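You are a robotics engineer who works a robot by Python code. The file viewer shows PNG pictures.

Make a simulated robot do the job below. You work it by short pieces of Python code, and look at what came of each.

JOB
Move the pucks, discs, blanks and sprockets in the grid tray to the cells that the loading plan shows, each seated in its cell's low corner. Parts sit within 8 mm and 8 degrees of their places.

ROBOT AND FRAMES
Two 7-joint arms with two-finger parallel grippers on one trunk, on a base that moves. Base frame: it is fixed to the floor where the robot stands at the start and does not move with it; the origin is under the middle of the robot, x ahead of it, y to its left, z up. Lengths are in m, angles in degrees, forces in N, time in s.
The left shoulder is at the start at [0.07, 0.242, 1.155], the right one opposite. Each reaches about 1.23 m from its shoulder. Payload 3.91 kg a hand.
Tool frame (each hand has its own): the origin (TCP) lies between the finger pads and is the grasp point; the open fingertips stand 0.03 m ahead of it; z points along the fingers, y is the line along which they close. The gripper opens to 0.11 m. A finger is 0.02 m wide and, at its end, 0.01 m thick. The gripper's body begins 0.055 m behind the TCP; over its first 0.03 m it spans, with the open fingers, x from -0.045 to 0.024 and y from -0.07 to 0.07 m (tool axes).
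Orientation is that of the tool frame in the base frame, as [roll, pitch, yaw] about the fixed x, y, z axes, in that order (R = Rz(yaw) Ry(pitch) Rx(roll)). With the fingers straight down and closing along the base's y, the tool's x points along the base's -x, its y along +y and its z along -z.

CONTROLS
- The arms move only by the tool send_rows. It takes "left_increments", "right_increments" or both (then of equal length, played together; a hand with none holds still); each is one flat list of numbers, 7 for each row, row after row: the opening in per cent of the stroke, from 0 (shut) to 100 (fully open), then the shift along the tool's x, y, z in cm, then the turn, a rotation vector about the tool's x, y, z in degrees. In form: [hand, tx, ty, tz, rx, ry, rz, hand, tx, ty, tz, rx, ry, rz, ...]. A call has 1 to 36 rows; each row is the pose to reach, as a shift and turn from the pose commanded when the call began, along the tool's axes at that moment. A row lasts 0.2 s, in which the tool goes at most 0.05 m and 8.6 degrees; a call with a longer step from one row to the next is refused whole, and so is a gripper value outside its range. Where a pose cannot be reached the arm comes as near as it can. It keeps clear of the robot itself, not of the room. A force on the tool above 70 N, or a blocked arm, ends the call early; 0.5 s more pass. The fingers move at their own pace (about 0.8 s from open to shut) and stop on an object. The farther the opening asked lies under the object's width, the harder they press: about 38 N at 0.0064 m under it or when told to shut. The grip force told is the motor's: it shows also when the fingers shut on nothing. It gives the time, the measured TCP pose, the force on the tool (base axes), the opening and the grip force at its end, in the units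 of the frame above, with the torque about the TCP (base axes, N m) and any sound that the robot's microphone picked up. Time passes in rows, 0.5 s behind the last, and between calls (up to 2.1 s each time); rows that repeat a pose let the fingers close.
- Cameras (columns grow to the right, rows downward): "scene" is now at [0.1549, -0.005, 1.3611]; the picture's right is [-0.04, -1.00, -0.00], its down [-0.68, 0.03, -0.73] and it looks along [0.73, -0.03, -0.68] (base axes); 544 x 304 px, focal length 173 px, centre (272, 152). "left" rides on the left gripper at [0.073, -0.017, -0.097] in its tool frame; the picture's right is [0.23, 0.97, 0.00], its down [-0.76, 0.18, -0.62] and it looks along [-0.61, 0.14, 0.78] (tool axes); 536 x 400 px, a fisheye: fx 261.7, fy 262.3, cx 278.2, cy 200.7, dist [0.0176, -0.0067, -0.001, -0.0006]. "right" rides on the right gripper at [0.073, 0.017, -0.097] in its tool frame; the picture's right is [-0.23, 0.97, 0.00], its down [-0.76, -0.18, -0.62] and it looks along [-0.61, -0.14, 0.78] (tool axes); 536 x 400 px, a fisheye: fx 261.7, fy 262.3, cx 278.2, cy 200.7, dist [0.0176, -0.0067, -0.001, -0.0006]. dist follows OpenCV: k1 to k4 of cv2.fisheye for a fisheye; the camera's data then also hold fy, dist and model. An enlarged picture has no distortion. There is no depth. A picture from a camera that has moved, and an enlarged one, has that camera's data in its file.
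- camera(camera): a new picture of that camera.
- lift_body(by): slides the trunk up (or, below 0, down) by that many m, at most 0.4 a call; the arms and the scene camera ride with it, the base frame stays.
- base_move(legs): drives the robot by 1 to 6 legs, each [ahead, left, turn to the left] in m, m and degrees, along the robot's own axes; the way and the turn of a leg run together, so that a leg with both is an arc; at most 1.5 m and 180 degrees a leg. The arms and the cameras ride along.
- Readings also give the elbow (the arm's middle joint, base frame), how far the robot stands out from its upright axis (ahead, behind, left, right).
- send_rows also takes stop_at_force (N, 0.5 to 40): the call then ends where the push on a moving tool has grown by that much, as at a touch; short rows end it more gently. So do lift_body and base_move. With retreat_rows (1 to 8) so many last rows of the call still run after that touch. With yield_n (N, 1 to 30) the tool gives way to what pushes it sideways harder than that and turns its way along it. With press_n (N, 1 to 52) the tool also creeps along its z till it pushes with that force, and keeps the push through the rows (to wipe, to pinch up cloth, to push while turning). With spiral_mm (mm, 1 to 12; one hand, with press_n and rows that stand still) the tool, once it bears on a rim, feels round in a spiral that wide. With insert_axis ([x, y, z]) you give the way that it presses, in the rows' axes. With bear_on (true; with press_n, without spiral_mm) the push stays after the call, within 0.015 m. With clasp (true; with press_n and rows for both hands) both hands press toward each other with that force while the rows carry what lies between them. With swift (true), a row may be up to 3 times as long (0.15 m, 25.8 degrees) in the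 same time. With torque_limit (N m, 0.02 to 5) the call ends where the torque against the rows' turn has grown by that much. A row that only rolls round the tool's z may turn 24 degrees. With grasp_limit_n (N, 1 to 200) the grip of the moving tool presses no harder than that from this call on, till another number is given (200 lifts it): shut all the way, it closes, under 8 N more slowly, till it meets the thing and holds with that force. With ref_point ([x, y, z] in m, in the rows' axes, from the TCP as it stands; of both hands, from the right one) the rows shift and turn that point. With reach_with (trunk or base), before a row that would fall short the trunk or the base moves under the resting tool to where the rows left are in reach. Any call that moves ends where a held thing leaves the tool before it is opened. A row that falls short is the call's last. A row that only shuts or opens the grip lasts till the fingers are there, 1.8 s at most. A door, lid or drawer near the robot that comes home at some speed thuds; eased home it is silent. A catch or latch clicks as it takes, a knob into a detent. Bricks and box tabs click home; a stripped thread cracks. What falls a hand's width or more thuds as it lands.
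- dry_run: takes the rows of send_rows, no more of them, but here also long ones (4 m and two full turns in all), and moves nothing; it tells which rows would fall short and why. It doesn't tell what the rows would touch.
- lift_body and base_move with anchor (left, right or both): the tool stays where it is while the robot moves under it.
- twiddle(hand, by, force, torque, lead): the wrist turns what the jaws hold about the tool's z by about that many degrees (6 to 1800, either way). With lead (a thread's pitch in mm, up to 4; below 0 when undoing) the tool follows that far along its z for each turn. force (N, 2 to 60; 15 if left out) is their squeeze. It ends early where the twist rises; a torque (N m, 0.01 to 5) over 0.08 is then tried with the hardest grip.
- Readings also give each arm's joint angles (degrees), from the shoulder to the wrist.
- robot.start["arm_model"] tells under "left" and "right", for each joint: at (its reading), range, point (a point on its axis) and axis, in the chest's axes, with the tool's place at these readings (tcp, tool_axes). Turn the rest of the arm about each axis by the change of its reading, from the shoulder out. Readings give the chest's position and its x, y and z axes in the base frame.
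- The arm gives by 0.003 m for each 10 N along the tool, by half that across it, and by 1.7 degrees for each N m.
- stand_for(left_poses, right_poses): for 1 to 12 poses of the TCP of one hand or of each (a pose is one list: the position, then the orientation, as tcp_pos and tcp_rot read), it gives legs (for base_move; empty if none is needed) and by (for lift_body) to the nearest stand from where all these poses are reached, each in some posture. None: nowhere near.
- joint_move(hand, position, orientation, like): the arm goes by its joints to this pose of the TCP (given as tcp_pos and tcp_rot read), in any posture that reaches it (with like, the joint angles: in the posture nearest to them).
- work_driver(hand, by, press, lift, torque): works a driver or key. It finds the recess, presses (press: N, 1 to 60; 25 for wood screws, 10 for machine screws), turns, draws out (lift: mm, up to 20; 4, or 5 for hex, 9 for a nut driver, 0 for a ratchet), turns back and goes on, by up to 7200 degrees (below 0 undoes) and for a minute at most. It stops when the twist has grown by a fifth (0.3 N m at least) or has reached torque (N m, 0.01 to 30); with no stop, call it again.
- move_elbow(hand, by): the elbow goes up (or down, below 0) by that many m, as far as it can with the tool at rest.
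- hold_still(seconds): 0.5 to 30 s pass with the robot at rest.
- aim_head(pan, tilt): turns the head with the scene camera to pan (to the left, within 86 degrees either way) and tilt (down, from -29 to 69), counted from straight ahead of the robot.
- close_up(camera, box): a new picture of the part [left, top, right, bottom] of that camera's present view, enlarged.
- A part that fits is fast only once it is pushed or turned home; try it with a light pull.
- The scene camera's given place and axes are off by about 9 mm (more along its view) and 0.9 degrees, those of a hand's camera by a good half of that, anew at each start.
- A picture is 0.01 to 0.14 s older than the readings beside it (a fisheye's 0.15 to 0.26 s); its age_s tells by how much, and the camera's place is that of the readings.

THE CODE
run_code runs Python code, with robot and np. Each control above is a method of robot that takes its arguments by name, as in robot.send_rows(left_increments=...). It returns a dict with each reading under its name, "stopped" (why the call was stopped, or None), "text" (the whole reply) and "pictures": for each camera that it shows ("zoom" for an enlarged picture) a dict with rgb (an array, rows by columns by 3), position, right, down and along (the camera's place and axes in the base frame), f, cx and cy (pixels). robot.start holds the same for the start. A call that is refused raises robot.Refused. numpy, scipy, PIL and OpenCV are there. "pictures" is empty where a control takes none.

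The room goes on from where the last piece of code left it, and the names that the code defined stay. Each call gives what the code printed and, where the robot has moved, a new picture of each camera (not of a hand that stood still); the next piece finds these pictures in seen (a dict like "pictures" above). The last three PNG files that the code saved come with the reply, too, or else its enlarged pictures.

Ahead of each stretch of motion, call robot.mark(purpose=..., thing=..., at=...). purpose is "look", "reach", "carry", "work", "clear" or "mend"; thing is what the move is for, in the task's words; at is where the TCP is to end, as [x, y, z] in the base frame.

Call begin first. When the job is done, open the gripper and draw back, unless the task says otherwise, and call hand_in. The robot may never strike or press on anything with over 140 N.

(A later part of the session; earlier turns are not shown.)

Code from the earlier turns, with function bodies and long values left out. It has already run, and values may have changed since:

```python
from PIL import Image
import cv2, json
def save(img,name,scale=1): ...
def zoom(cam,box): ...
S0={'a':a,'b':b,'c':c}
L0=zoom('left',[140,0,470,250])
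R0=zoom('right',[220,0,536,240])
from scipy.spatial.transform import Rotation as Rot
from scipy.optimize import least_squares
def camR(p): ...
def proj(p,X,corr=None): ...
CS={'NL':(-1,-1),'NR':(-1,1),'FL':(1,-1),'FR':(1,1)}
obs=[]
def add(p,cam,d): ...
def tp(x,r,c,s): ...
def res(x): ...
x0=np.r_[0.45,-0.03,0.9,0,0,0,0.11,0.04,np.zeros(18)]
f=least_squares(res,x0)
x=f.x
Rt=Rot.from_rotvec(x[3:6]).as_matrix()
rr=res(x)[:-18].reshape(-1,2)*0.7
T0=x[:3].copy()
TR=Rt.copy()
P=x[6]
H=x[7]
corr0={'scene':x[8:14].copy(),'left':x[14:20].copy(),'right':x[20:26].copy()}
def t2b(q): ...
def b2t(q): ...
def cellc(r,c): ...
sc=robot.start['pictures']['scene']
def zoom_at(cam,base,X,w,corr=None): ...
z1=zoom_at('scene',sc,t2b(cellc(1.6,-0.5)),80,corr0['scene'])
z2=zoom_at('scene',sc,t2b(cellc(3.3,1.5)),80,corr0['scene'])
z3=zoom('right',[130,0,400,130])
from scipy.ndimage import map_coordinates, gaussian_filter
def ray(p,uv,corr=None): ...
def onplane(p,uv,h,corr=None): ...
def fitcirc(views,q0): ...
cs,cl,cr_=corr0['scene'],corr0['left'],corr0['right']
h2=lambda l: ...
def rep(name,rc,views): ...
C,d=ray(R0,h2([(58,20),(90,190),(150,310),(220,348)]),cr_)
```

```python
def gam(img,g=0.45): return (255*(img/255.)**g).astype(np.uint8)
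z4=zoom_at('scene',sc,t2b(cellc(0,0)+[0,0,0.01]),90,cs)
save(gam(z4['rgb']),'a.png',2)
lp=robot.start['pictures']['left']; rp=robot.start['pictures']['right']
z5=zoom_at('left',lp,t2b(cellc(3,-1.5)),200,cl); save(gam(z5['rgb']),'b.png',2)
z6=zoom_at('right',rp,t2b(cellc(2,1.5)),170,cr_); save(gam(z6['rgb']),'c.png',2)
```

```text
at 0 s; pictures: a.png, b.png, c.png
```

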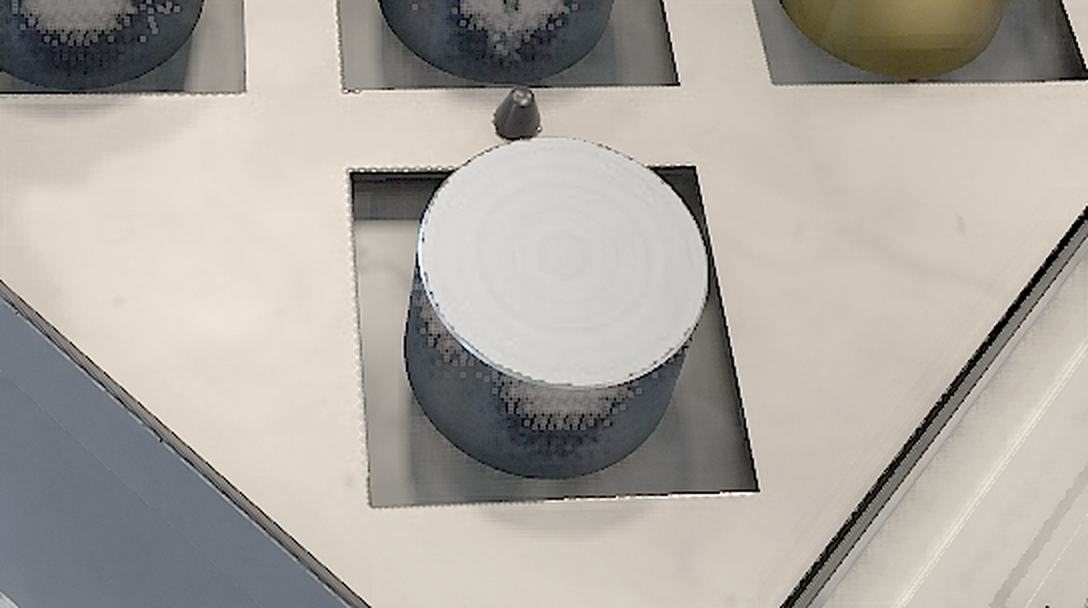

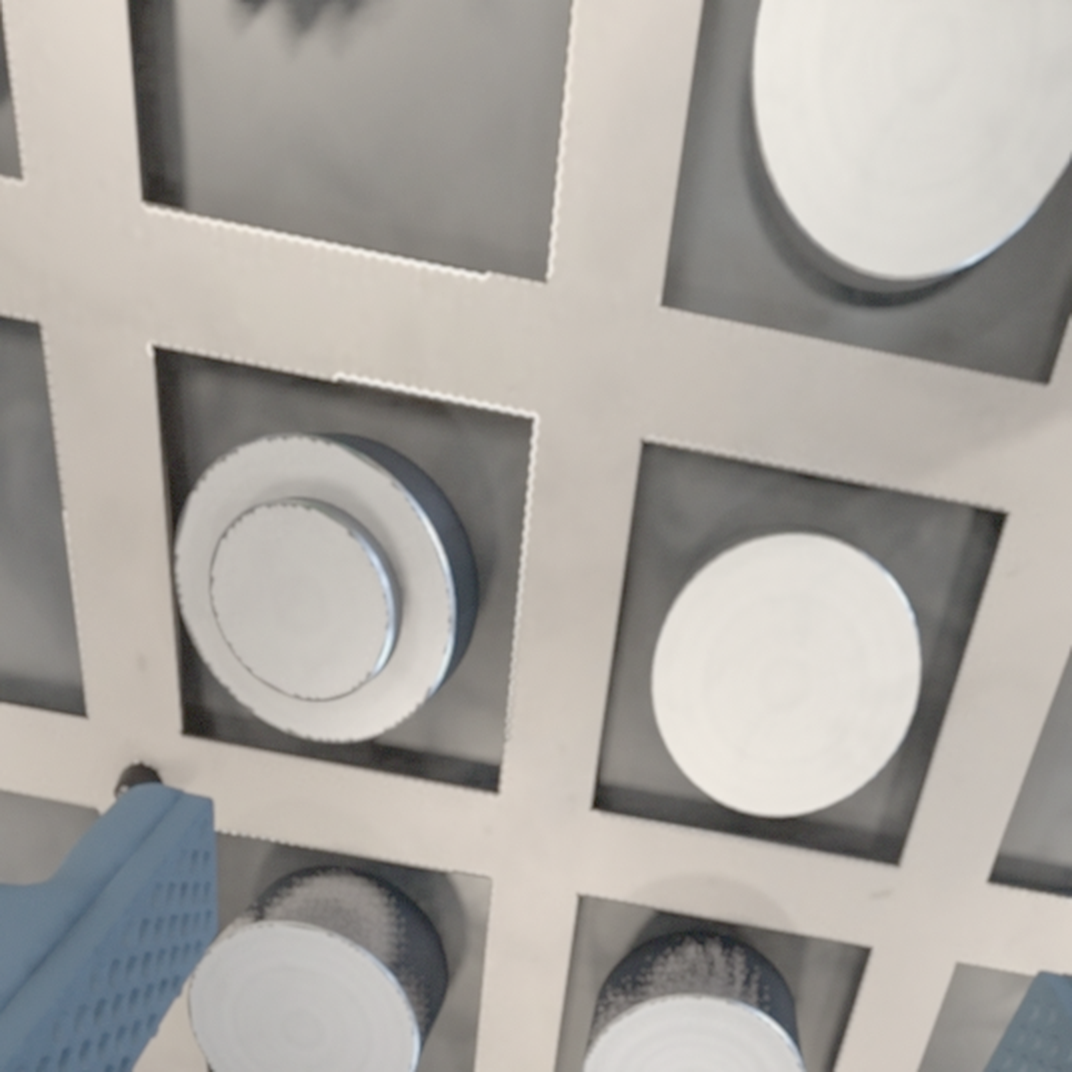

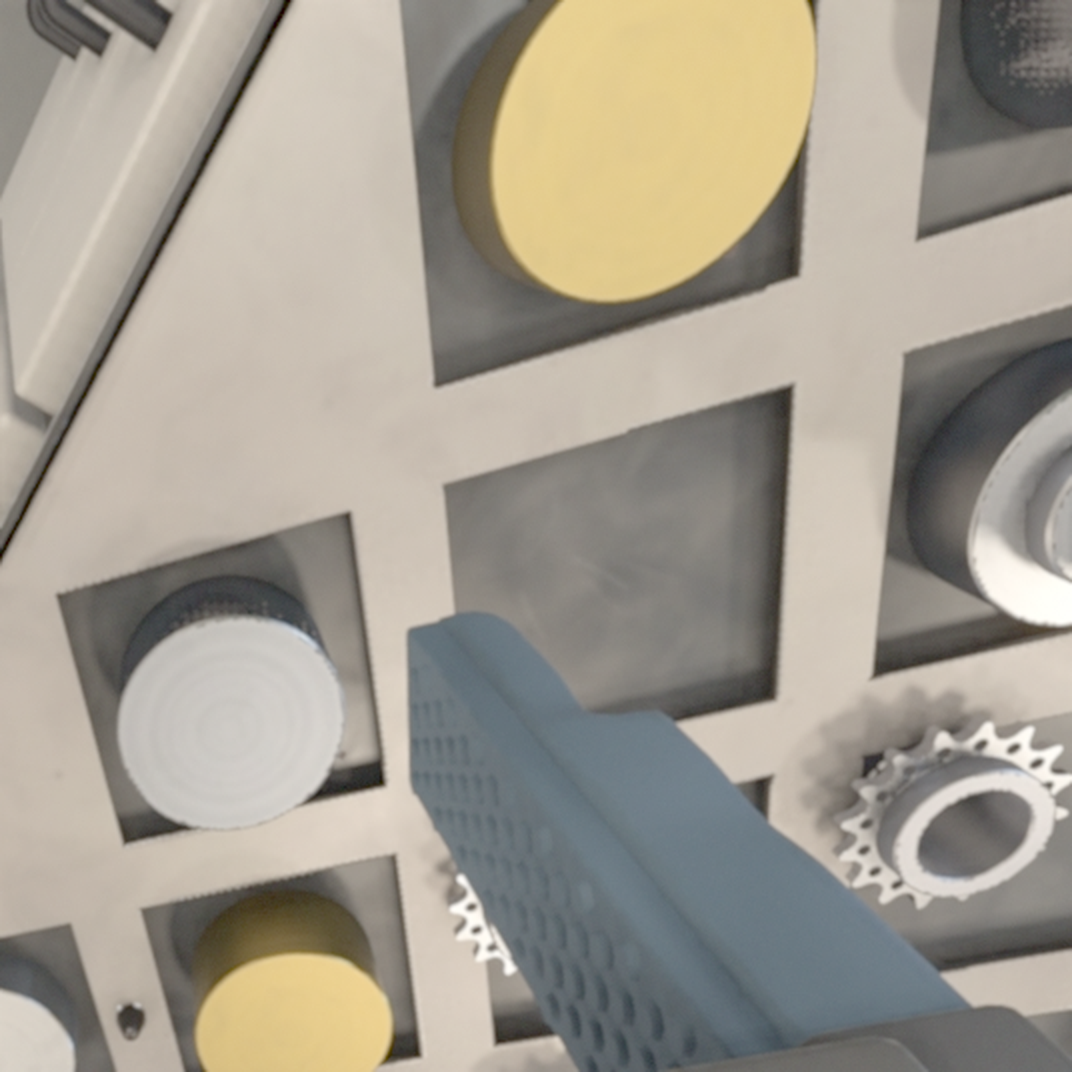

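```python
for hh in (-0.012,-0.014,-0.016,-0.018,-0.02):
    X=onplane(z4,h2([(555,478),(480,461),(630,457)]),hh,cs); print(hh,np.hypot(X[:,0]+0.0001,X[:,1]+0.0005))
AM=robot.start['arm_model']
def fk(side,q):
    m=AM[side]; R=np.eye(3); t=np.zeros(3); pts=[]; axs=[]
    for i in range(7):
        a=np.array(m['axis'][i]); a=a/np.linalg.norm(a); p=np.array(m['point'][i])
        pts.append(R@p+t); axs.append(R@a)
        Ri=Rot.from_rotvec(a*np.radians(q[i]-m['at'][i])).as_matrix()
        t=t+R@(p-Ri@p); R=R@Ri
    return R@np.array(m['tcp'])+t, R@np.array(m['tool_axes']).T, np.array(pts)
def ik(side,pos,Rm,q0,w=0.0005):
    rg=np.array(AM[side]['range'])
    def r(q):
        p,R,_=fk(side,q); return np.r_[(p-pos)*100,Rot.from_matrix(R.T@Rm).as_rotvec()*30,(q-q0)*w]
    f=least_squares(r,np.clip(q0,rg[:,0]+1e-3,rg[:,1]-1e-3),bounds=(rg[:,0],rg[:,1])); return f.x,np.linalg.norm(f.fun[:6])
n=TR[:,2]; dn=-(TR[:,0]+TR[:,1])/np.sqrt(2)
Rg=np.c_[dn,np.cross(-n,dn),-n]
print(Rot.from_matrix(Rg).as_euler('xyz',degrees=True))
q0=np.array(AM['right']['at'])
for hd,up in ((20,0),(30,0),(40,0),(30,0.1)):
    Rb=Rot.from_euler('z',hd,degrees=True).as_matrix(); print('heading',hd,'up',up)
    for rc in [(0,0),(1,-1),(3,3),(2,-2),(4,-2),(5,0),(5,1),(4,2)]:
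        pw=t2b(cellc(*rc)+[0,0,0.04])[0]; pc=Rb.T@pw-np.array([0.0096+0.01,0,1.1547+up])
        q,e=ik('right',pc,Rb.T@Rg,q0); el=Rb@(fk('right',q)[2][3]+[0.02,0,1.1547+up])
        print(rc,np.round(q),round(e,2),np.round(el,2))
poses=[list(t2b(cellc(*rc)+[0,0,0.04])[0])+list(Rot.from_matrix(Rg).as_euler('xyz',degrees=True)) for rc in [(0,0),(1,-1),(3,3),(2,-2),(4,-2),(5,0),(5,1),(4,2)]]
print(robot.stand_for(right_poses=poses)['text'])
```

```text
-0.012 [0.0387 0.0387 0.0391]
-0.014 [0.0377 0.0377 0.0385]
-0.016 [0.0367 0.0367 0.038 ]
-0.018 [0.0358 0.0357 0.0374]
-0.02 [0.0348 0.0347 0.0369]
[ 179.9242    6.8449 -131.0076]
heading 20 up 0
(0, 0) [ -38.  147.   25.  144.  -82.   38. -128.] 5.62 [ 0.54 -0.36  1.5 ]
(1, -1) [ -50.  147.   43.  131.  -82.   49. -125.] 0.0 [ 0.6  -0.33  1.44]
(3, 3) [ -30.  108.   13.  107.  -90.   62. -172.] 8.78 [ 0.44 -0.64  1.29]
(2, -2) [ -66.  147.   63.  111.  -80.   62. -136.] 3.7 [ 0.66 -0.3   1.34]
(4, -2) [ -66.  147.   58.   88.  -71.   58. -162.] 10.62 [ 0.66 -0.3   1.33]
(5, 0) [ -66.  146.   46.   71.  -68.   61. -172.] 7.7 [ 0.66 -0.31  1.33]
(5, 1) [ -66.  136.   48.   75.  -76.   62. -172.] 9.6 [ 0.64 -0.4   1.3 ]
(4, 2) [ -66.  117.   55.   92.  -87.   69. -172.] 7.75 [ 0.56 -0.55  1.25]
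heading 30 up 0
(0, 0) [ -30.  141.   11.  144.  -75.   37. -135.] 9.16 [ 0.57 -0.34  1.51]
(1, -1) [ -44.  135.   36.  137.  -86.   53. -122.] 0.0 [ 0.63 -0.34  1.42]
(3, 3) [ -66.   82.   65.  108. -100.   84. -172.] 10.0 [ 0.43 -0.65  1.13]
(2, -2) [ -52.  147.   42.  114.  -72.   53. -136.] 0.0 [ 0.66 -0.21  1.43]
(4, -2) [ -66.  147.   52.   78.  -66.   66. -165.] 0.13 [ 0.7  -0.18  1.33]
(5, 0) [ -66.  131.   51.   75.  -75.   67. -172.] 5.91 [ 0.69 -0.33  1.29]
(5, 1) [ -66.  120.   54.   78.  -83.   69. -172.] 8.39 [ 0.66 -0.42  1.26]
(4, 2) [ -52.  103.   43.   96.  -90.   73. -172.] 7.61 [ 0.56 -0.56  1.22]
heading 40 up 0
(0, 0) [ -17.  103.    5.  144.  -84.   71. -135.] 12.3 [ 0.61 -0.49  1.27]
(1, -1) [ -36.  120.   27.  142.  -90.   60. -120.] 0.0 [ 0.66 -0.36  1.37]
(3, 3) [ -66.   67.   71.  110. -102.   92. -172.] 11.56 [ 0.43 -0.63  1.07]
(2, -2) [ -45.  136.   33.  120.  -76.   54. -132.] 0.0 [ 0.68 -0.22  1.42]
(4, -2) [ -55.  137.   37.   85.  -62.   61. -164.] 0.0 [ 0.71 -0.17  1.37]
(5, 0) [ -66.  114.   57.   79.  -83.   74. -172.] 4.84 [ 0.71 -0.35  1.24]
(5, 1) [ -66.  104.   60.   82.  -90.   76. -172.] 8.01 [ 0.67 -0.43  1.21]
(4, 2) [ -66.   85.   67.   98.  -97.   84. -172.] 8.32 [ 0.56 -0.55  1.14]
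heading 30 up 0.1
(0, 0) [ -47.  147.    8.  144. -112.   28. -103.] 7.2 [ 0.64 -0.24  1.54]
(1, -1) [ -58.  135.   37.  135. -101.   51. -114.] 0.0 [ 0.68 -0.31  1.45]
(3, 3) [ -66.   83.   53.  107. -105.   73. -172.] 9.32 [ 0.44 -0.65  1.22]
(2, -2) [ -61.  147.   43.  113.  -83.   50. -130.] 0.0 [ 0.69 -0.19  1.46]
(4, -2) [ -66.  147.   43.   83.  -65.   53. -163.] 3.23 [ 0.7  -0.19  1.43]
(5, 0) [ -66.  135.   38.   76.  -71.   54. -172.] 6.22 [ 0.7  -0.3   1.39]
(5, 1) [ -66.  124.   41.   79.  -80.   56. -172.] 8.21 [ 0.67 -0.39  1.36]
(4, 2) [ -53.  107.   30.   95.  -90.   59. -172.] 6.97 [ 0.58 -0.53  1.34]
legs: [[0.3, 0.375, 0.0], [0.0, 0.0, 15.0]]
by: -0.4
at 0 s; pictures: scene
```

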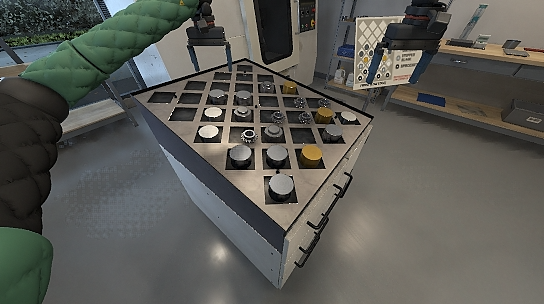

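```python
def Rtool(yawdeg):
    # tool z into the tray; yaw 0 = tool x along tray -X
    a=np.radians(yawdeg); xx=-(np.cos(a)*TR[:,0]+np.sin(a)*TR[:,1]); zz=-TR[:,2]
    return np.c_[xx,np.cross(zz,xx),zz]
def ikm(side,pos,Rm,q0):
    rg=np.array(AM[side]['range']); mid=rg.mean(1); hw=(rg[:,1]-rg[:,0])/2
    def r(q):
        p,R,_=fk(side,q); return np.r_[(p-pos)*300,Rot.from_matrix(R.T@Rm).as_rotvec()*100,0.3*((q-mid)/hw)**3,(q-q0)*0.001]
    f=least_squares(r,np.clip(q0,rg[:,0]+1,rg[:,1]-1),bounds=(rg[:,0],rg[:,1]),max_nfev=40); q=f.x
    return q,np.linalg.norm(f.fun[:6]),np.minimum(q-rg[:,0],rg[:,1]-q)
ext=[(0,0),(1,-1),(3,3),(2,-2),(4,-2),(5,0),(5,1)]
import time; t=time.time()
for side,hds in (('left',(-20,-30)),('right',(20,))):
  for hd in hds:
    for yaw in (-45,0,45):
        Rb=Rot.from_euler('z',hd,degrees=True).as_matrix(); out=[]
        for rc in ext:
            pw=t2b(cellc(*rc)+[0,0,0.04])[0]; pc=Rb.T@pw-np.array([0.02,0,1.1547])
            q,e,m=ikm(side,pc,Rb.T@Rtool(yaw),np.array(AM[side]['at'])); out.append('%s j%d:%d%s'%(rc,m.argmin()+1,m.min(),'!' if e>0.2 else ''))
        print(side,hd,yaw,' | '.join(out))
print(time.time()-t)
```

```text
left -20 -45 (0, 0) j4:0! | (1, -1) j4:4 | (3, 3) j7:23 | (2, -2) j7:16 | (4, -2) j7:0! | (5, 0) j7:0! | (5, 1) j7:0!
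left -20 0 (0, 0) j4:0! | (1, -1) j4:4 | (3, 3) j6:28 | (2, -2) j4:16 | (4, -2) j6:20 | (5, 0) j6:23 | (5, 1) j6:26
left -20 45 (0, 0) j4:0! | (1, -1) j4:4 | (3, 3) j6:27 | (2, -2) j4:16 | (4, -2) j6:21 | (5, 0) j6:26 | (5, 1) j6:26
left -30 -45 (0, 0) j4:0! | (1, -1) j4:0! | (3, 3) j6:28 | (2, -2) j4:13 | (4, -2) j7:0! | (5, 0) j7:0! | (5, 1) j7:0!
left -30 0 (0, 0) j4:0! | (1, -1) j4:0! | (3, 3) j6:28 | (2, -2) j4:13 | (4, -2) j6:20 | (5, 0) j6:23 | (5, 1) j6:26
left -30 45 (0, 0) j4:0! | (1, -1) j4:0! | (3, 3) j6:22 | (2, -2) j4:13 | (4, -2) j6:20 | (5, 0) j6:23 | (5, 1) j6:25
right 20 -45 (0, 0) j4:0! | (1, -1) j2:4 | (3, 3) j2:35 | (2, -2) j1:0! | (4, -2) j1:0! | (5, 0) j1:0! | (5, 1) j1:0
right 20 0 (0, 0) j4:0! | (1, -1) j2:4 | (3, 3) j7:19 | (2, -2) j2:0! | (4, -2) j1:0! | (5, 0) j1:0! | (5, 1) j1:0
right 20 45 (0, 0) j4:0! | (1, -1) j2:4 | (3, 3) j7:0! | (2, -2) j1:0! | (4, -2) j1:0! | (5, 0) j7:0! | (5, 1) j7:0!
13.147778511047363
at 0 s; pictures: none, as the robot has not moved
```

```python
qq=np.array(AM['left']['at'],float)
for j4 in (2,10,20,30,40,60,120,130,140,144):
    qq[3]=j4; pts=fk('left',qq)[2]; print(j4,round(np.linalg.norm(pts[5]-pts[1]),3),end='; ')
print()
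ext=[(0,0),(1,-1),(2,-2),(3,3),(4,2),(4,-2),(5,0),(5,1)]
for (bx,by,hd,up) in ((0.04,0.24,-41,0.0),(0.04,0.24,-41,0.1),(0.05,0.2,-33,0.1)):
    for yaw in (-45,0):
        Rb=Rot.from_euler('z',hd,degrees=True).as_matrix(); print(bx,by,hd,up,'yaw',yaw)
        for rc in ext:
            pw=t2b(cellc(*rc)+[-0.006,-0.006,0.04 if rc[0]>2 else 0.09])[0]; pc=Rb.T@(pw-[bx,by,0])-np.array([0.02,0,1.1547+up])
            q,e,m=ikm('left',pc,Rb.T@Rtool(yaw),np.array(AM['left']['at'])); print('  ',rc,np.round(q),'j%d:%d%s'%(m.argmin()+1,m.min(),'!' if e>0.2 else ''))
zf=zoom('left',[230,0,536,240]); save(zf['rgb'],'a.png',1.5)
print(proj(zf,[[0.04,0.24,0],[0.04,0.51,0],[0.31,0.24,0],[0.23,0.43,0]],cl)*1.5)
```

```text
2 1.041; 10 1.043; 20 1.037; 30 1.024; 40 1.003; 60 0.938; 120 0.585; 130 0.508; 140 0.427; 144 0.394; 
0.04 0.24 -41 0.0 yaw -45
   (0, 0) [ 104.   35. -101.  134.  -83.   87.  -83.] j4:10
   (1, -1) [ 106.   60. -102.  140.  -84.   92. -101.] j4:4
   (2, -2) [  95.   83.  -86.  136.  -87.  101. -126.] j4:7
   (3, 3) [  91.    8.  -99.   43.  -88.   89. -146.] j6:25
   (4, 2) [  93.   22. -100.   50.  -88.   89. -152.] j7:19
   (4, -2) [  92.   78.  -89.  104.  -95.   97. -154.] j7:17
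   (5, 0) [  91.   47.  -90.   65.  -96.   94. -162.] j7:10
   (5, 1) [  94.   31.  -99.   46.  -89.   90. -165.] j7:6
0.04 0.24 -41 0.0 yaw 0
   (0, 0) [ 107.   34. -104.  134.  -82.   84.  -38.] j4:10
   (1, -1) [ 106.   60. -102.  140.  -84.   92.  -56.] j4:4
   (2, -2) [ 95.  83. -87. 136. -87. 101. -81.] j4:7
   (3, 3) [  89.    9.  -93.   43.  -94.   92. -101.] j6:23
   (4, 2) [  93.   22. -100.   50.  -88.   89. -107.] j6:26
   (4, -2) [  91.   78.  -88.  104.  -95.   97. -109.] j6:18
   (5, 0) [  91.   47.  -89.   65.  -97.   95. -117.] j6:20
   (5, 1) [  94.   31.  -99.   46.  -89.   90. -120.] j6:25
0.04 0.24 -41 0.1 yaw -45
   (0, 0) [  95.   34. -106.  133.  -94.   84.  -81.] j4:10
   (1, -1) [  93.   60. -102.  140.  -97.   90. -100.] j4:4
   (2, -2) [  79.   83.  -84.  137.  -98.   94. -126.] j4:7
   (3, 3) [  85.    7.  -98.   40.  -93.   85. -146.] j7:25
   (4, 2) [  87.   22.  -98.   48.  -92.   84. -152.] j7:19
   (4, -2) [  82.   78.  -88.  104.  -99.   88. -154.] j7:18
   (5, 0) [  89.   46.  -98.   65.  -93.   85. -161.] j7:10
   (5, 1) [  87.   31.  -97.   45.  -93.   85. -165.] j7:7
0.04 0.24 -41 0.1 yaw 0
   (0, 0) [  92.   35. -103.  133.  -95.   87.  -36.] j4:10
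   (1, -1) [  93.   60. -102.  140.  -97.   90.  -55.] j4:4
   (2, -2) [ 79.  83. -83. 137. -98.  94. -81.] j4:7
   (3, 3) [  84.    7.  -97.   40.  -93.   85. -101.] j6:29
   (4, 2) [  85.   22.  -94.   48.  -95.   86. -108.] j6:28
   (4, -2) [  81.   78.  -86.  104.  -99.   89. -109.] j6:26
   (5, 0) [  82.   46.  -84.   65. -101.   90. -117.] j6:24
   (5, 1) [  87.   31.  -95.   45.  -94.   85. -120.] j6:29
0.05 0.2 -33 0.1 yaw -45
   (0, 0) [  92.   29. -103.  134.  -95.   87.  -82.] j4:9
   (1, -1) [  95.   54. -104.  140.  -97.   88. -102.] j4:4
   (2, -2) [  87.   76.  -92.  136.  -98.   93. -128.] j4:7
   (3, 3) [  83.    1.  -93.   41.  -98.   87. -147.] j2:23
   (4, 2) [  84.   15.  -92.   48.  -98.   87. -154.] j7:18
   (4, -2) [  85.   71.  -91.  103.  -99.   88. -155.] j7:16
   (5, 0) [  88.   39.  -97.   64.  -94.   85. -163.] j7:9
   (5, 1) [  86.   23.  -94.   44.  -95.   86. -166.] j7:5
0.05 0.2 -33 0.1 yaw 0
   (0, 0) [  96.   28. -106.  134.  -94.   83.  -37.] j4:9
   (1, -1) [  95.   54. -104.  140.  -97.   88.  -57.] j4:4
   (2, -2) [ 87.  76. -91. 136. -98.  93. -83.] j4:7
   (3, 3) [  84.    0.  -97.   41.  -93.   85. -102.] j2:23
   (4, 2) [  87.   14.  -98.   48.  -92.   85. -108.] j6:30
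   (4, -2) [  83.   71.  -89.  103.  -99.   89. -110.] j6:26
   (5, 0) [  88.   39.  -95.   64.  -95.   86. -118.] j6:29
   (5, 1) [  86.   23.  -93.   44.  -96.   86. -121.] j6:29
[[203.4913 -68.9823]
 [341.6546   9.6385]
 [146.8236 204.5161]
 [245.4897 176.2568]]
at 0 s; pictures: a.png
```

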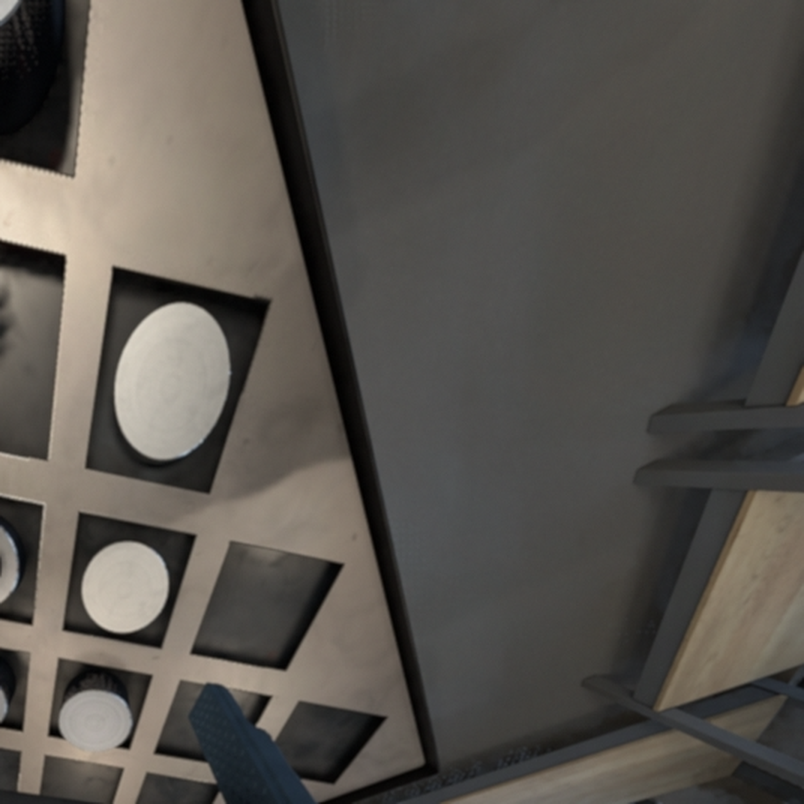

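```python
robot.mark(purpose='reach',thing='parts in the grid tray',at=[0.806,-0.122,1.182])
r=robot.base_move(legs=[[-0.045,0.232,-38]])
print(r['text'])
```

```text
time_s: 2.7
left_tcp_pos: [0.8108, -0.1166, 1.1826]
left_tcp_rot: [179.9, -0.1, 142.3]
left_wrist_force: [-0.1, 0.1, 0.5]
left_ft_torque: [-0.03, -0.01, 0.04]
left_opening: 0.1099
left_grip_force: 0.0
left_joint angles: [92.1, 38.4, -68.4, 91.5, -88.0, 112.6, -126.3]
left_elbow: [0.7768, 0.3514, 1.1813]
right_tcp_pos: [0.3198, -0.4178, 1.2143]
right_tcp_rot: [179.9, -0.1, 142.3]
right_wrist_force: [0.5, 0.0, 0.8]
right_ft_torque: [0.03, -0.02, 0.03]
right_opening: 0.1101
right_grip_force: 0.1
right_joint angles: [-21.3, 128.7, 34.3, 117.4, -55.1, 79.9, -136.9]
right_elbow: [-0.1853, -0.4259, 1.4748]
trunk travel left (down, up): [-0.6, 0.34]
robot x, y, heading: [0.0342, 0.2269, -37.8]
stands out: [0.892, 0.27, 0.646, 0.753]
chest position: [0.0398, 0.2221, 1.1543]
chest axes: [[0.7917, -0.6109, -0.0088], [0.6109, 0.7917, 0.0008], [0.0065, -0.006, 1.0]]
head pan, tilt: [-2.3, 42.3]
at 3 s; pictures: scene, right, left
```

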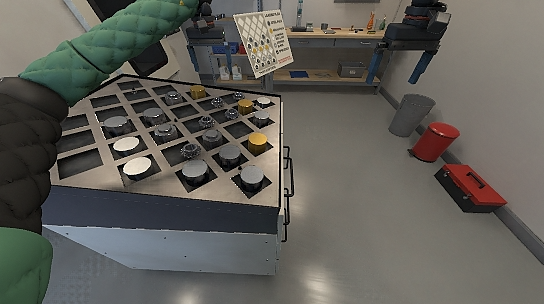

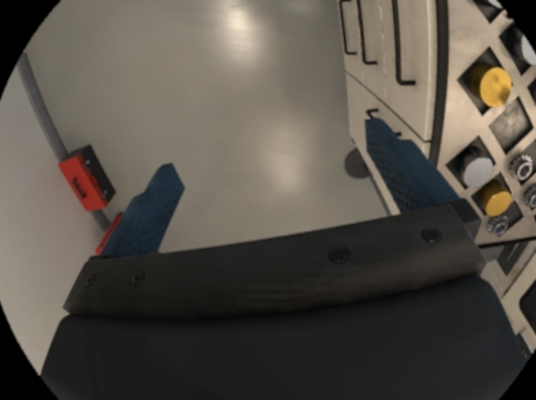

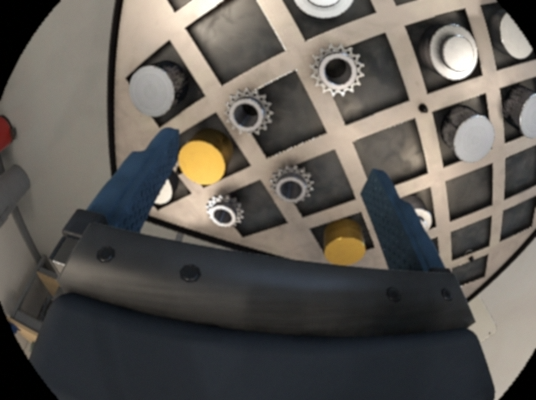

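```python
V1=dict(seen)
pl=zoom('scene',[225,5,305,83]); save(pl['rgb'],'a.png',2.5)
pl2=zoom('scene',[228,8,300,46]); pl3=zoom('scene',[228,40,312,82])
Image.fromarray(np.vstack([pl2['rgb'],pl3['rgb']])).resize((1088,1216),Image.LANCZOS).save('b.png')
s1=zoom('scene',[95,75,290,205]); save(s1['rgb'],'c.png',2.5)
```

```text
at 3 s; pictures: a.png, b.png, c.png
```

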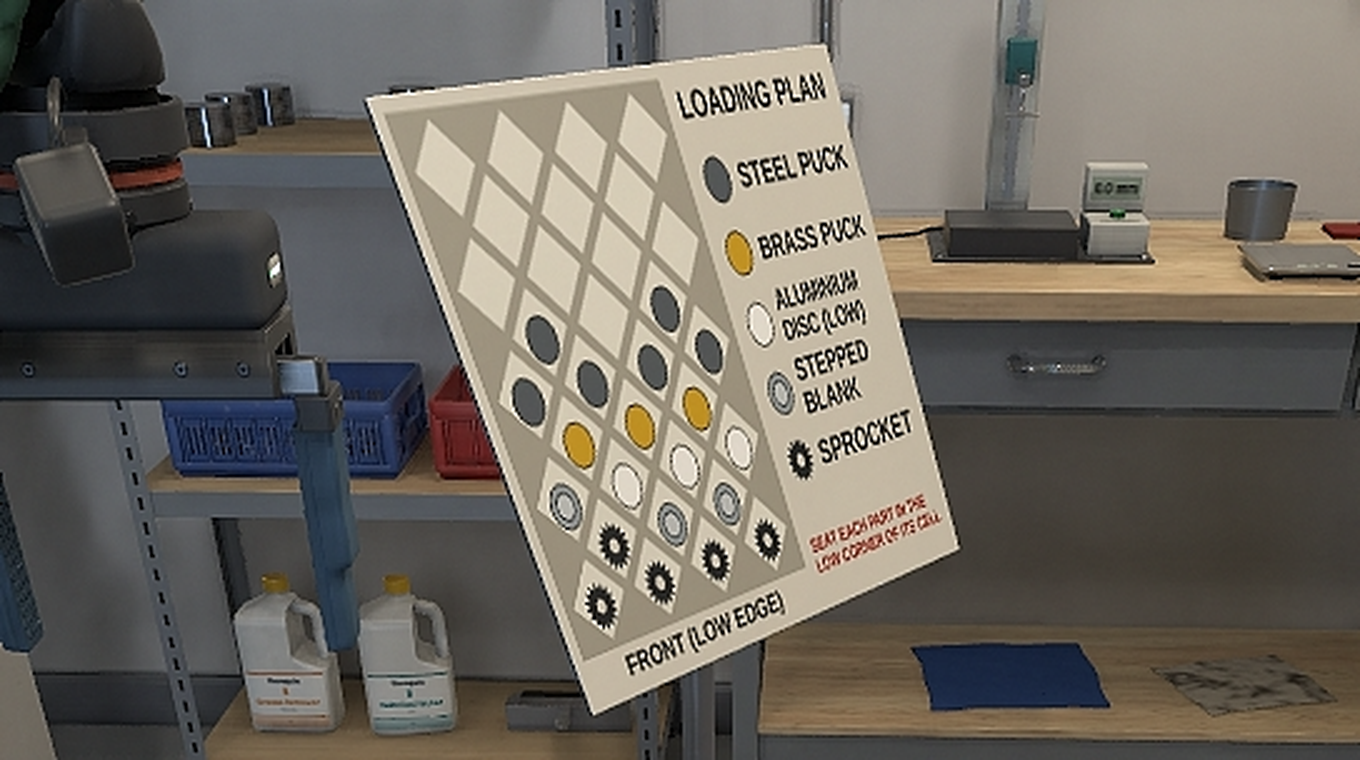

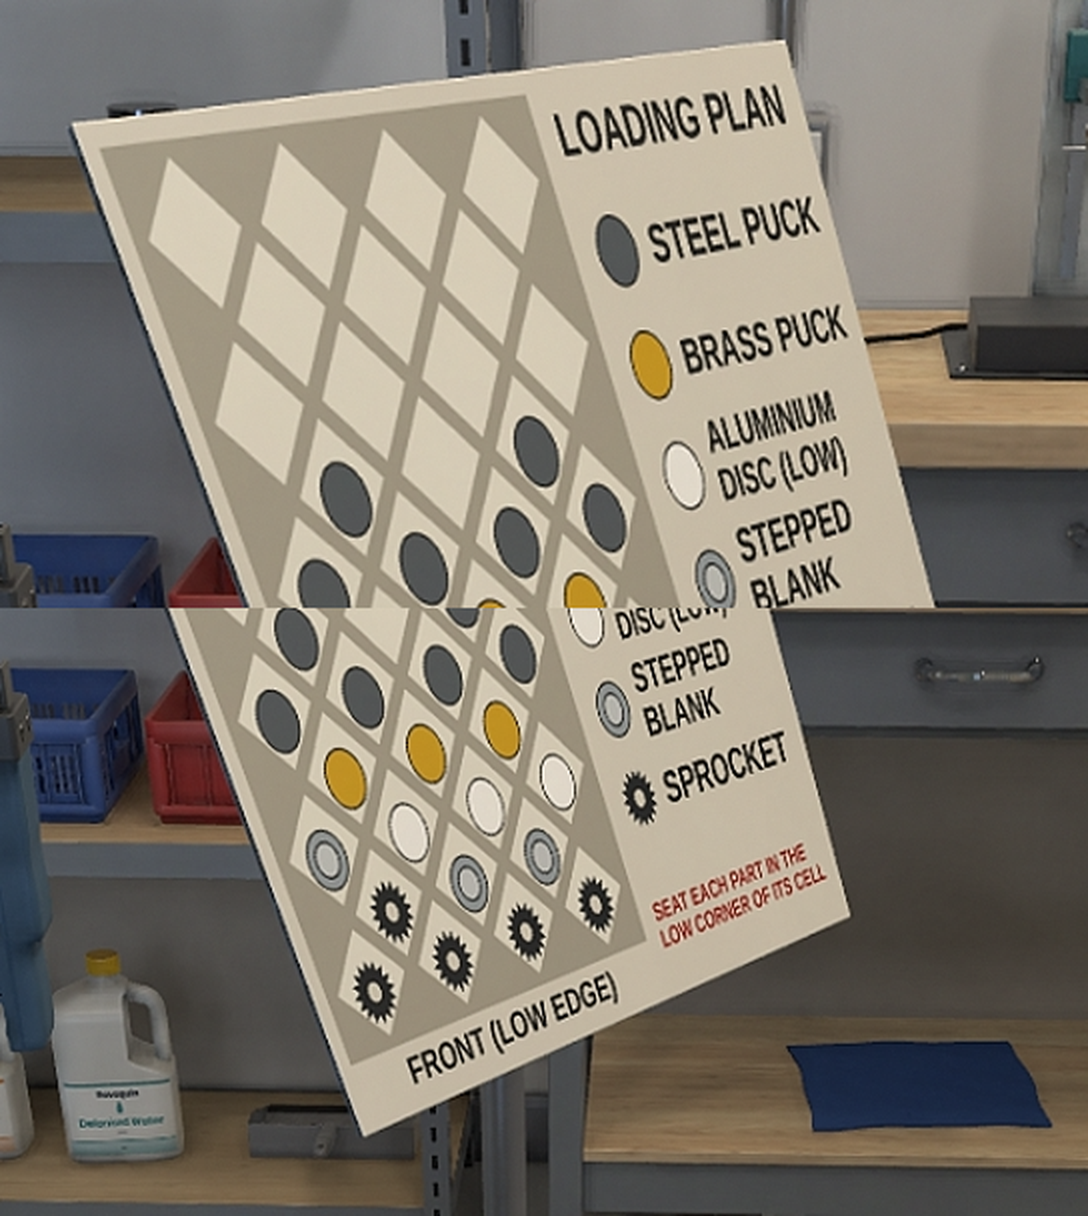

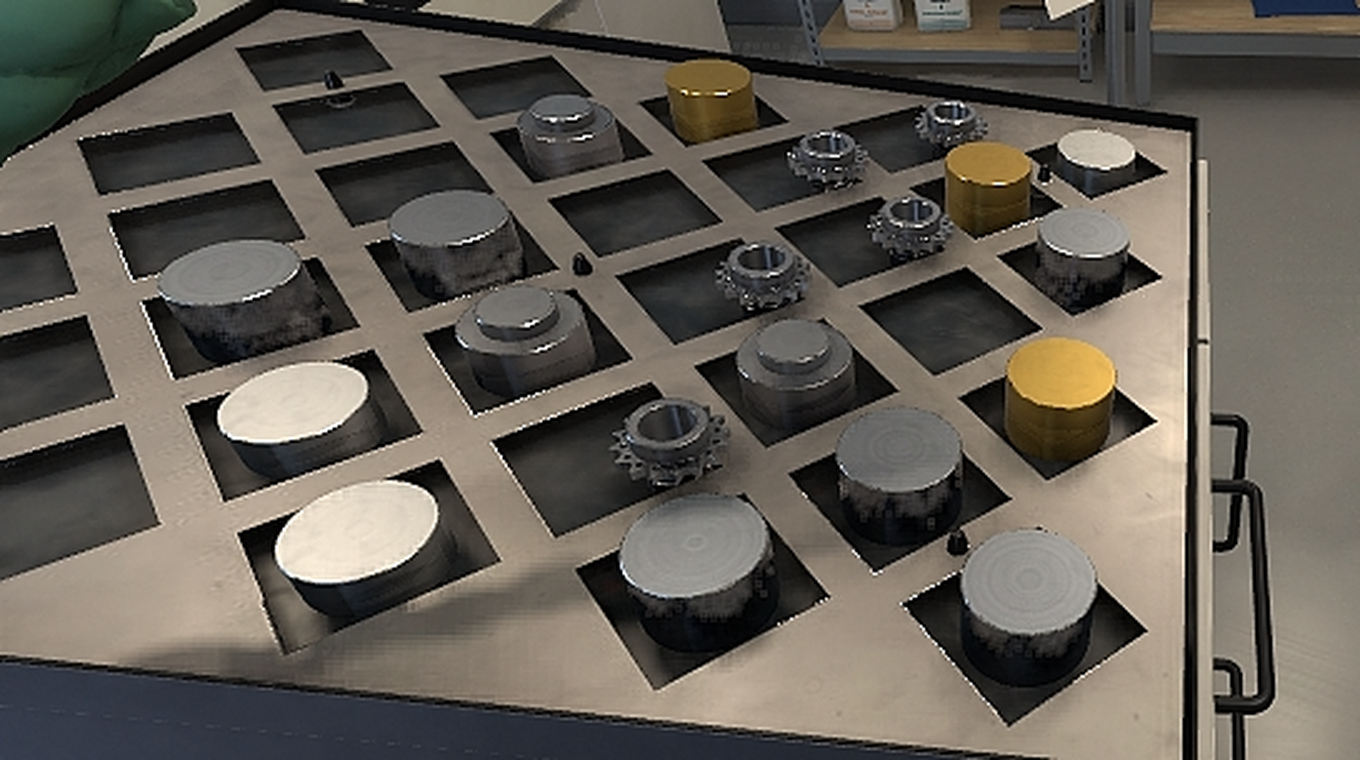

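```python
src=np.float32([(386,114),(657,80),(806,565),(584,661)])/2.5
Mh=cv2.getPerspectiveTransform(src,np.float32([(20,20),(420,20),(420,520),(20,520)]))
save(cv2.warpPerspective(pl['rgb'],Mh,(700,600),flags=cv2.INTER_CUBIC),'a.png')
CELLS=[(r,c) for r,(c0,c1) in enumerate([(0,0),(-1,1),(-2,2),(-3,3),(-4,2),(-3,1),(-2,0),(-1,-1)]) for c in range(c0,c1+1)]
state={(0,0):'G',(1,-1):'G',(1,0):'G',(2,2):'G',(4,-2):'G',(4,-1):'G',(1,1):'Y',(3,2):'Y',(5,1):'Y',(2,-2):'W',(3,-2):'W',(3,3):'W',(2,0):'St',(3,-1):'St',(5,0):'St',(2,-1):'Sp',(3,0):'Sp',(3,1):'Sp',(4,1):'Sp',(4,2):'Sp'}
goal={(0,0):'Sp',(1,1):'Sp',(2,2):'Sp',(3,3):'Sp',(1,0):'Sp',(2,1):'St',(3,2):'St',(1,-1):'St',(2,0):'W',(3,1):'W',(4,2):'W',(2,-1):'Y',(3,0):'Y',(4,1):'Y',(2,-2):'G',(3,-1):'G',(4,0):'G',(5,1):'G',(3,-2):'G',(5,0):'G'}
off={rc:(np.array([-0.030,-0.030]) if k=='Sp' else np.array([-0.0005,-0.0005])) for rc,k in state.items()}
CYL={'G':[(0.0375,-0.016,0.034)],'Y':[(0.0375,-0.016,0.034)],'W':[(0.0375,-0.016,0.014)],'St':[(0.0375,-0.016,0.022),(0.024,0.022,0.034)],'Sp':[(0.02,-0.016,0.012),(0.036,0.01,0.02),(0.023,0.02,0.033)]}
def occluded(Ct,Q,extra=(),skip=None,mg=0.003):
    occ=np.zeros(len(Q),bool); D=Ct-Q
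    items=[(cellc(*rc)[:2]+off[rc],k,0) for rc,k in state.items() if rc!=skip]+list(extra)
    for c,k,dz in items:
        for rad,z0,z1 in CYL[k]:
            t0=np.clip((z0+dz-Q[:,2])/D[:,2],0,1); t1=np.clip((z1+dz+0.001-Q[:,2])/D[:,2],0,1)
            t=np.clip(((c-Q[:,:2])*D[:,:2]).sum(1)/(D[:,:2]**2).sum(1),t0,t1)
            occ|=(np.linalg.norm(Q[:,:2]+t[:,None]*D[:,:2]-c,axis=1)<rad+mg)&(t1>0)
    return occ
def campos(p,cr): return np.array(p['position'])+camR(p)@cr[:3]
def sample(img,uv):
    return np.stack([map_coordinates(img[...,k],[uv[...,1],uv[...,0]],order=1,mode='nearest') for k in range(3)],-1)
def pixoff(p): return 0.0 if p.get('model')=='fisheye' else 0.5
def edges(p,cr,rng_mm=5,extra=(),maxd=1.2):
    img=p['rgb'].astype(float); Hh,W=img.shape[:2]; Ct=b2t(campos(p,cr))[0]
    meta=[]
    for (r,c) in CELLS:
        for ax in (0,1):
            for s in (-1,1):
                for t in np.linspace(-0.8,0.8,7): meta.append((r,c,ax,s,t))
    meta=np.array(meta); Q,N=edgepts(meta,P,H)
    ok=~occluded(Ct,Q,extra)&~occluded(Ct,Q+N*0.004,extra)&~occluded(Ct,Q-N*0.004,extra)&(np.linalg.norm(Q-Ct,axis=1)<maxd)&(((t2b(Q)-p['position'])@camR(p)[:,2])>0.03)
    u=proj(p,t2b(Q),cr); ok&=(u[:,0]>6)&(u[:,0]<W-6)&(u[:,1]>6)&(u[:,1]<Hh-6)
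    out=[]
    for m,q,nn,u0 in zip(meta[ok],Q[ok],N[ok],u[ok]):
        tt=np.array([-nn[1],nn[0],0]); ua=proj(p,t2b([q+tt*0.002,q+nn*0.001]),cr)-u0
        tv=ua[0]/np.linalg.norm(ua[0]); nv=np.array([-tv[1],tv[0]]); ppm=ua[1]@nv
        if ppm<0: nv=-nv; ppm=-ppm
        if ppm<0.3: continue
        R_=max(3,rng_mm*ppm); ss=np.arange(-R_-3,R_+3.01,0.25)
        pts=u0-pixoff(p)+ss[:,None,None]*nv+np.linspace(-1,1,5)[None,:,None]*ua[0]
        pr=sample(img,pts).mean(1); g=gaussian_filter(pr.mean(1),2,order=1,mode='nearest')
        i=12+np.argmax(g[12:-12])
        if i<=12 or i>=len(g)-13: continue
        o=pr[min(i+12,len(g)-1)]; ins=pr[i-12]
        if not(o[0]>o[1]>o[2] and 1.12<o[0]/o[2]<1.7 and o.mean()>ins.mean()*1.35+8): continue
        d=(g[i-1]-g[i+1])/(2*(g[i-1]-2*g[i]+g[i+1])-1e-9)
        out.append(np.r_[m,u0+(ss[i]+0.25*d)*nv,nv,ppm])
    return np.array(out).reshape(-1,10)
def edgepts(meta,P_,H_):
    r,c,ax,s,t=meta[:,:5].T; N=np.c_[(ax==0)*s,(ax==1)*s,0*s]; Tt=np.c_[(ax==1)*1.,(ax==0)*1.,0*s]
    return np.c_[r*P_,-c*P_,0*r]+N*H_+Tt*(t*H_)[:,None],N
corr={k:v.copy() for k,v in corr0.items()}
PICS=[]
def addpic(p,cam,stand,**kw):
    e=edges(p,corr[cam],**kw); PICS.append(dict(p=p,cam=cam,stand=stand,e=e)); return len(e)
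def draw(p,cr,name,scale=2,circ=(),e=None):
    im=np.array(Image.fromarray(p['rgb']).resize((int(p['rgb'].shape[1]*scale),int(p['rgb'].shape[0]*scale)),Image.BICUBIC)); po=0.5-pixoff(p)
    def pl_(X,col):
        B=t2b(X)
        if ((B-p['position'])@camR(p)[:,2]).min()<0.02: return
        u=(proj(p,B,cr)+po)*scale-0.5
        if np.abs(u).max()<1e4: cv2.polylines(im,[np.round(u*16).astype(np.int32)],True,col,1,cv2.LINE_AA,4)
    sq=np.array([(t,-1) for t in np.linspace(-1,1,6)]+[(1,t) for t in np.linspace(-1,1,6)]+[(-t,1) for t in np.linspace(-1,1,6)]+[(-1,-t) for t in np.linspace(-1,1,6)])
    for rc in CELLS: pl_(cellc(*rc)+np.c_[sq*H,np.zeros(len(sq))],(0,255,0))
    a=np.linspace(0,2*np.pi,48)
    for (cx,cy,h,rad) in circ: pl_(np.c_[cx+rad*np.cos(a),cy+rad*np.sin(a),h+0*a],(255,0,255))
    if e is not None:
        for q in e: cv2.circle(im,tuple(np.round((q[5:7]+po)*scale).astype(int)),2,(255,0,0),-1)
    if name: Image.fromarray(im).save(name)
    return im
draw(V1['left'],corr['left'],'b.png'); draw(s1,corr['scene'],'c.png')
```

```text
at 3 s; pictures: a.png, b.png, c.png
```

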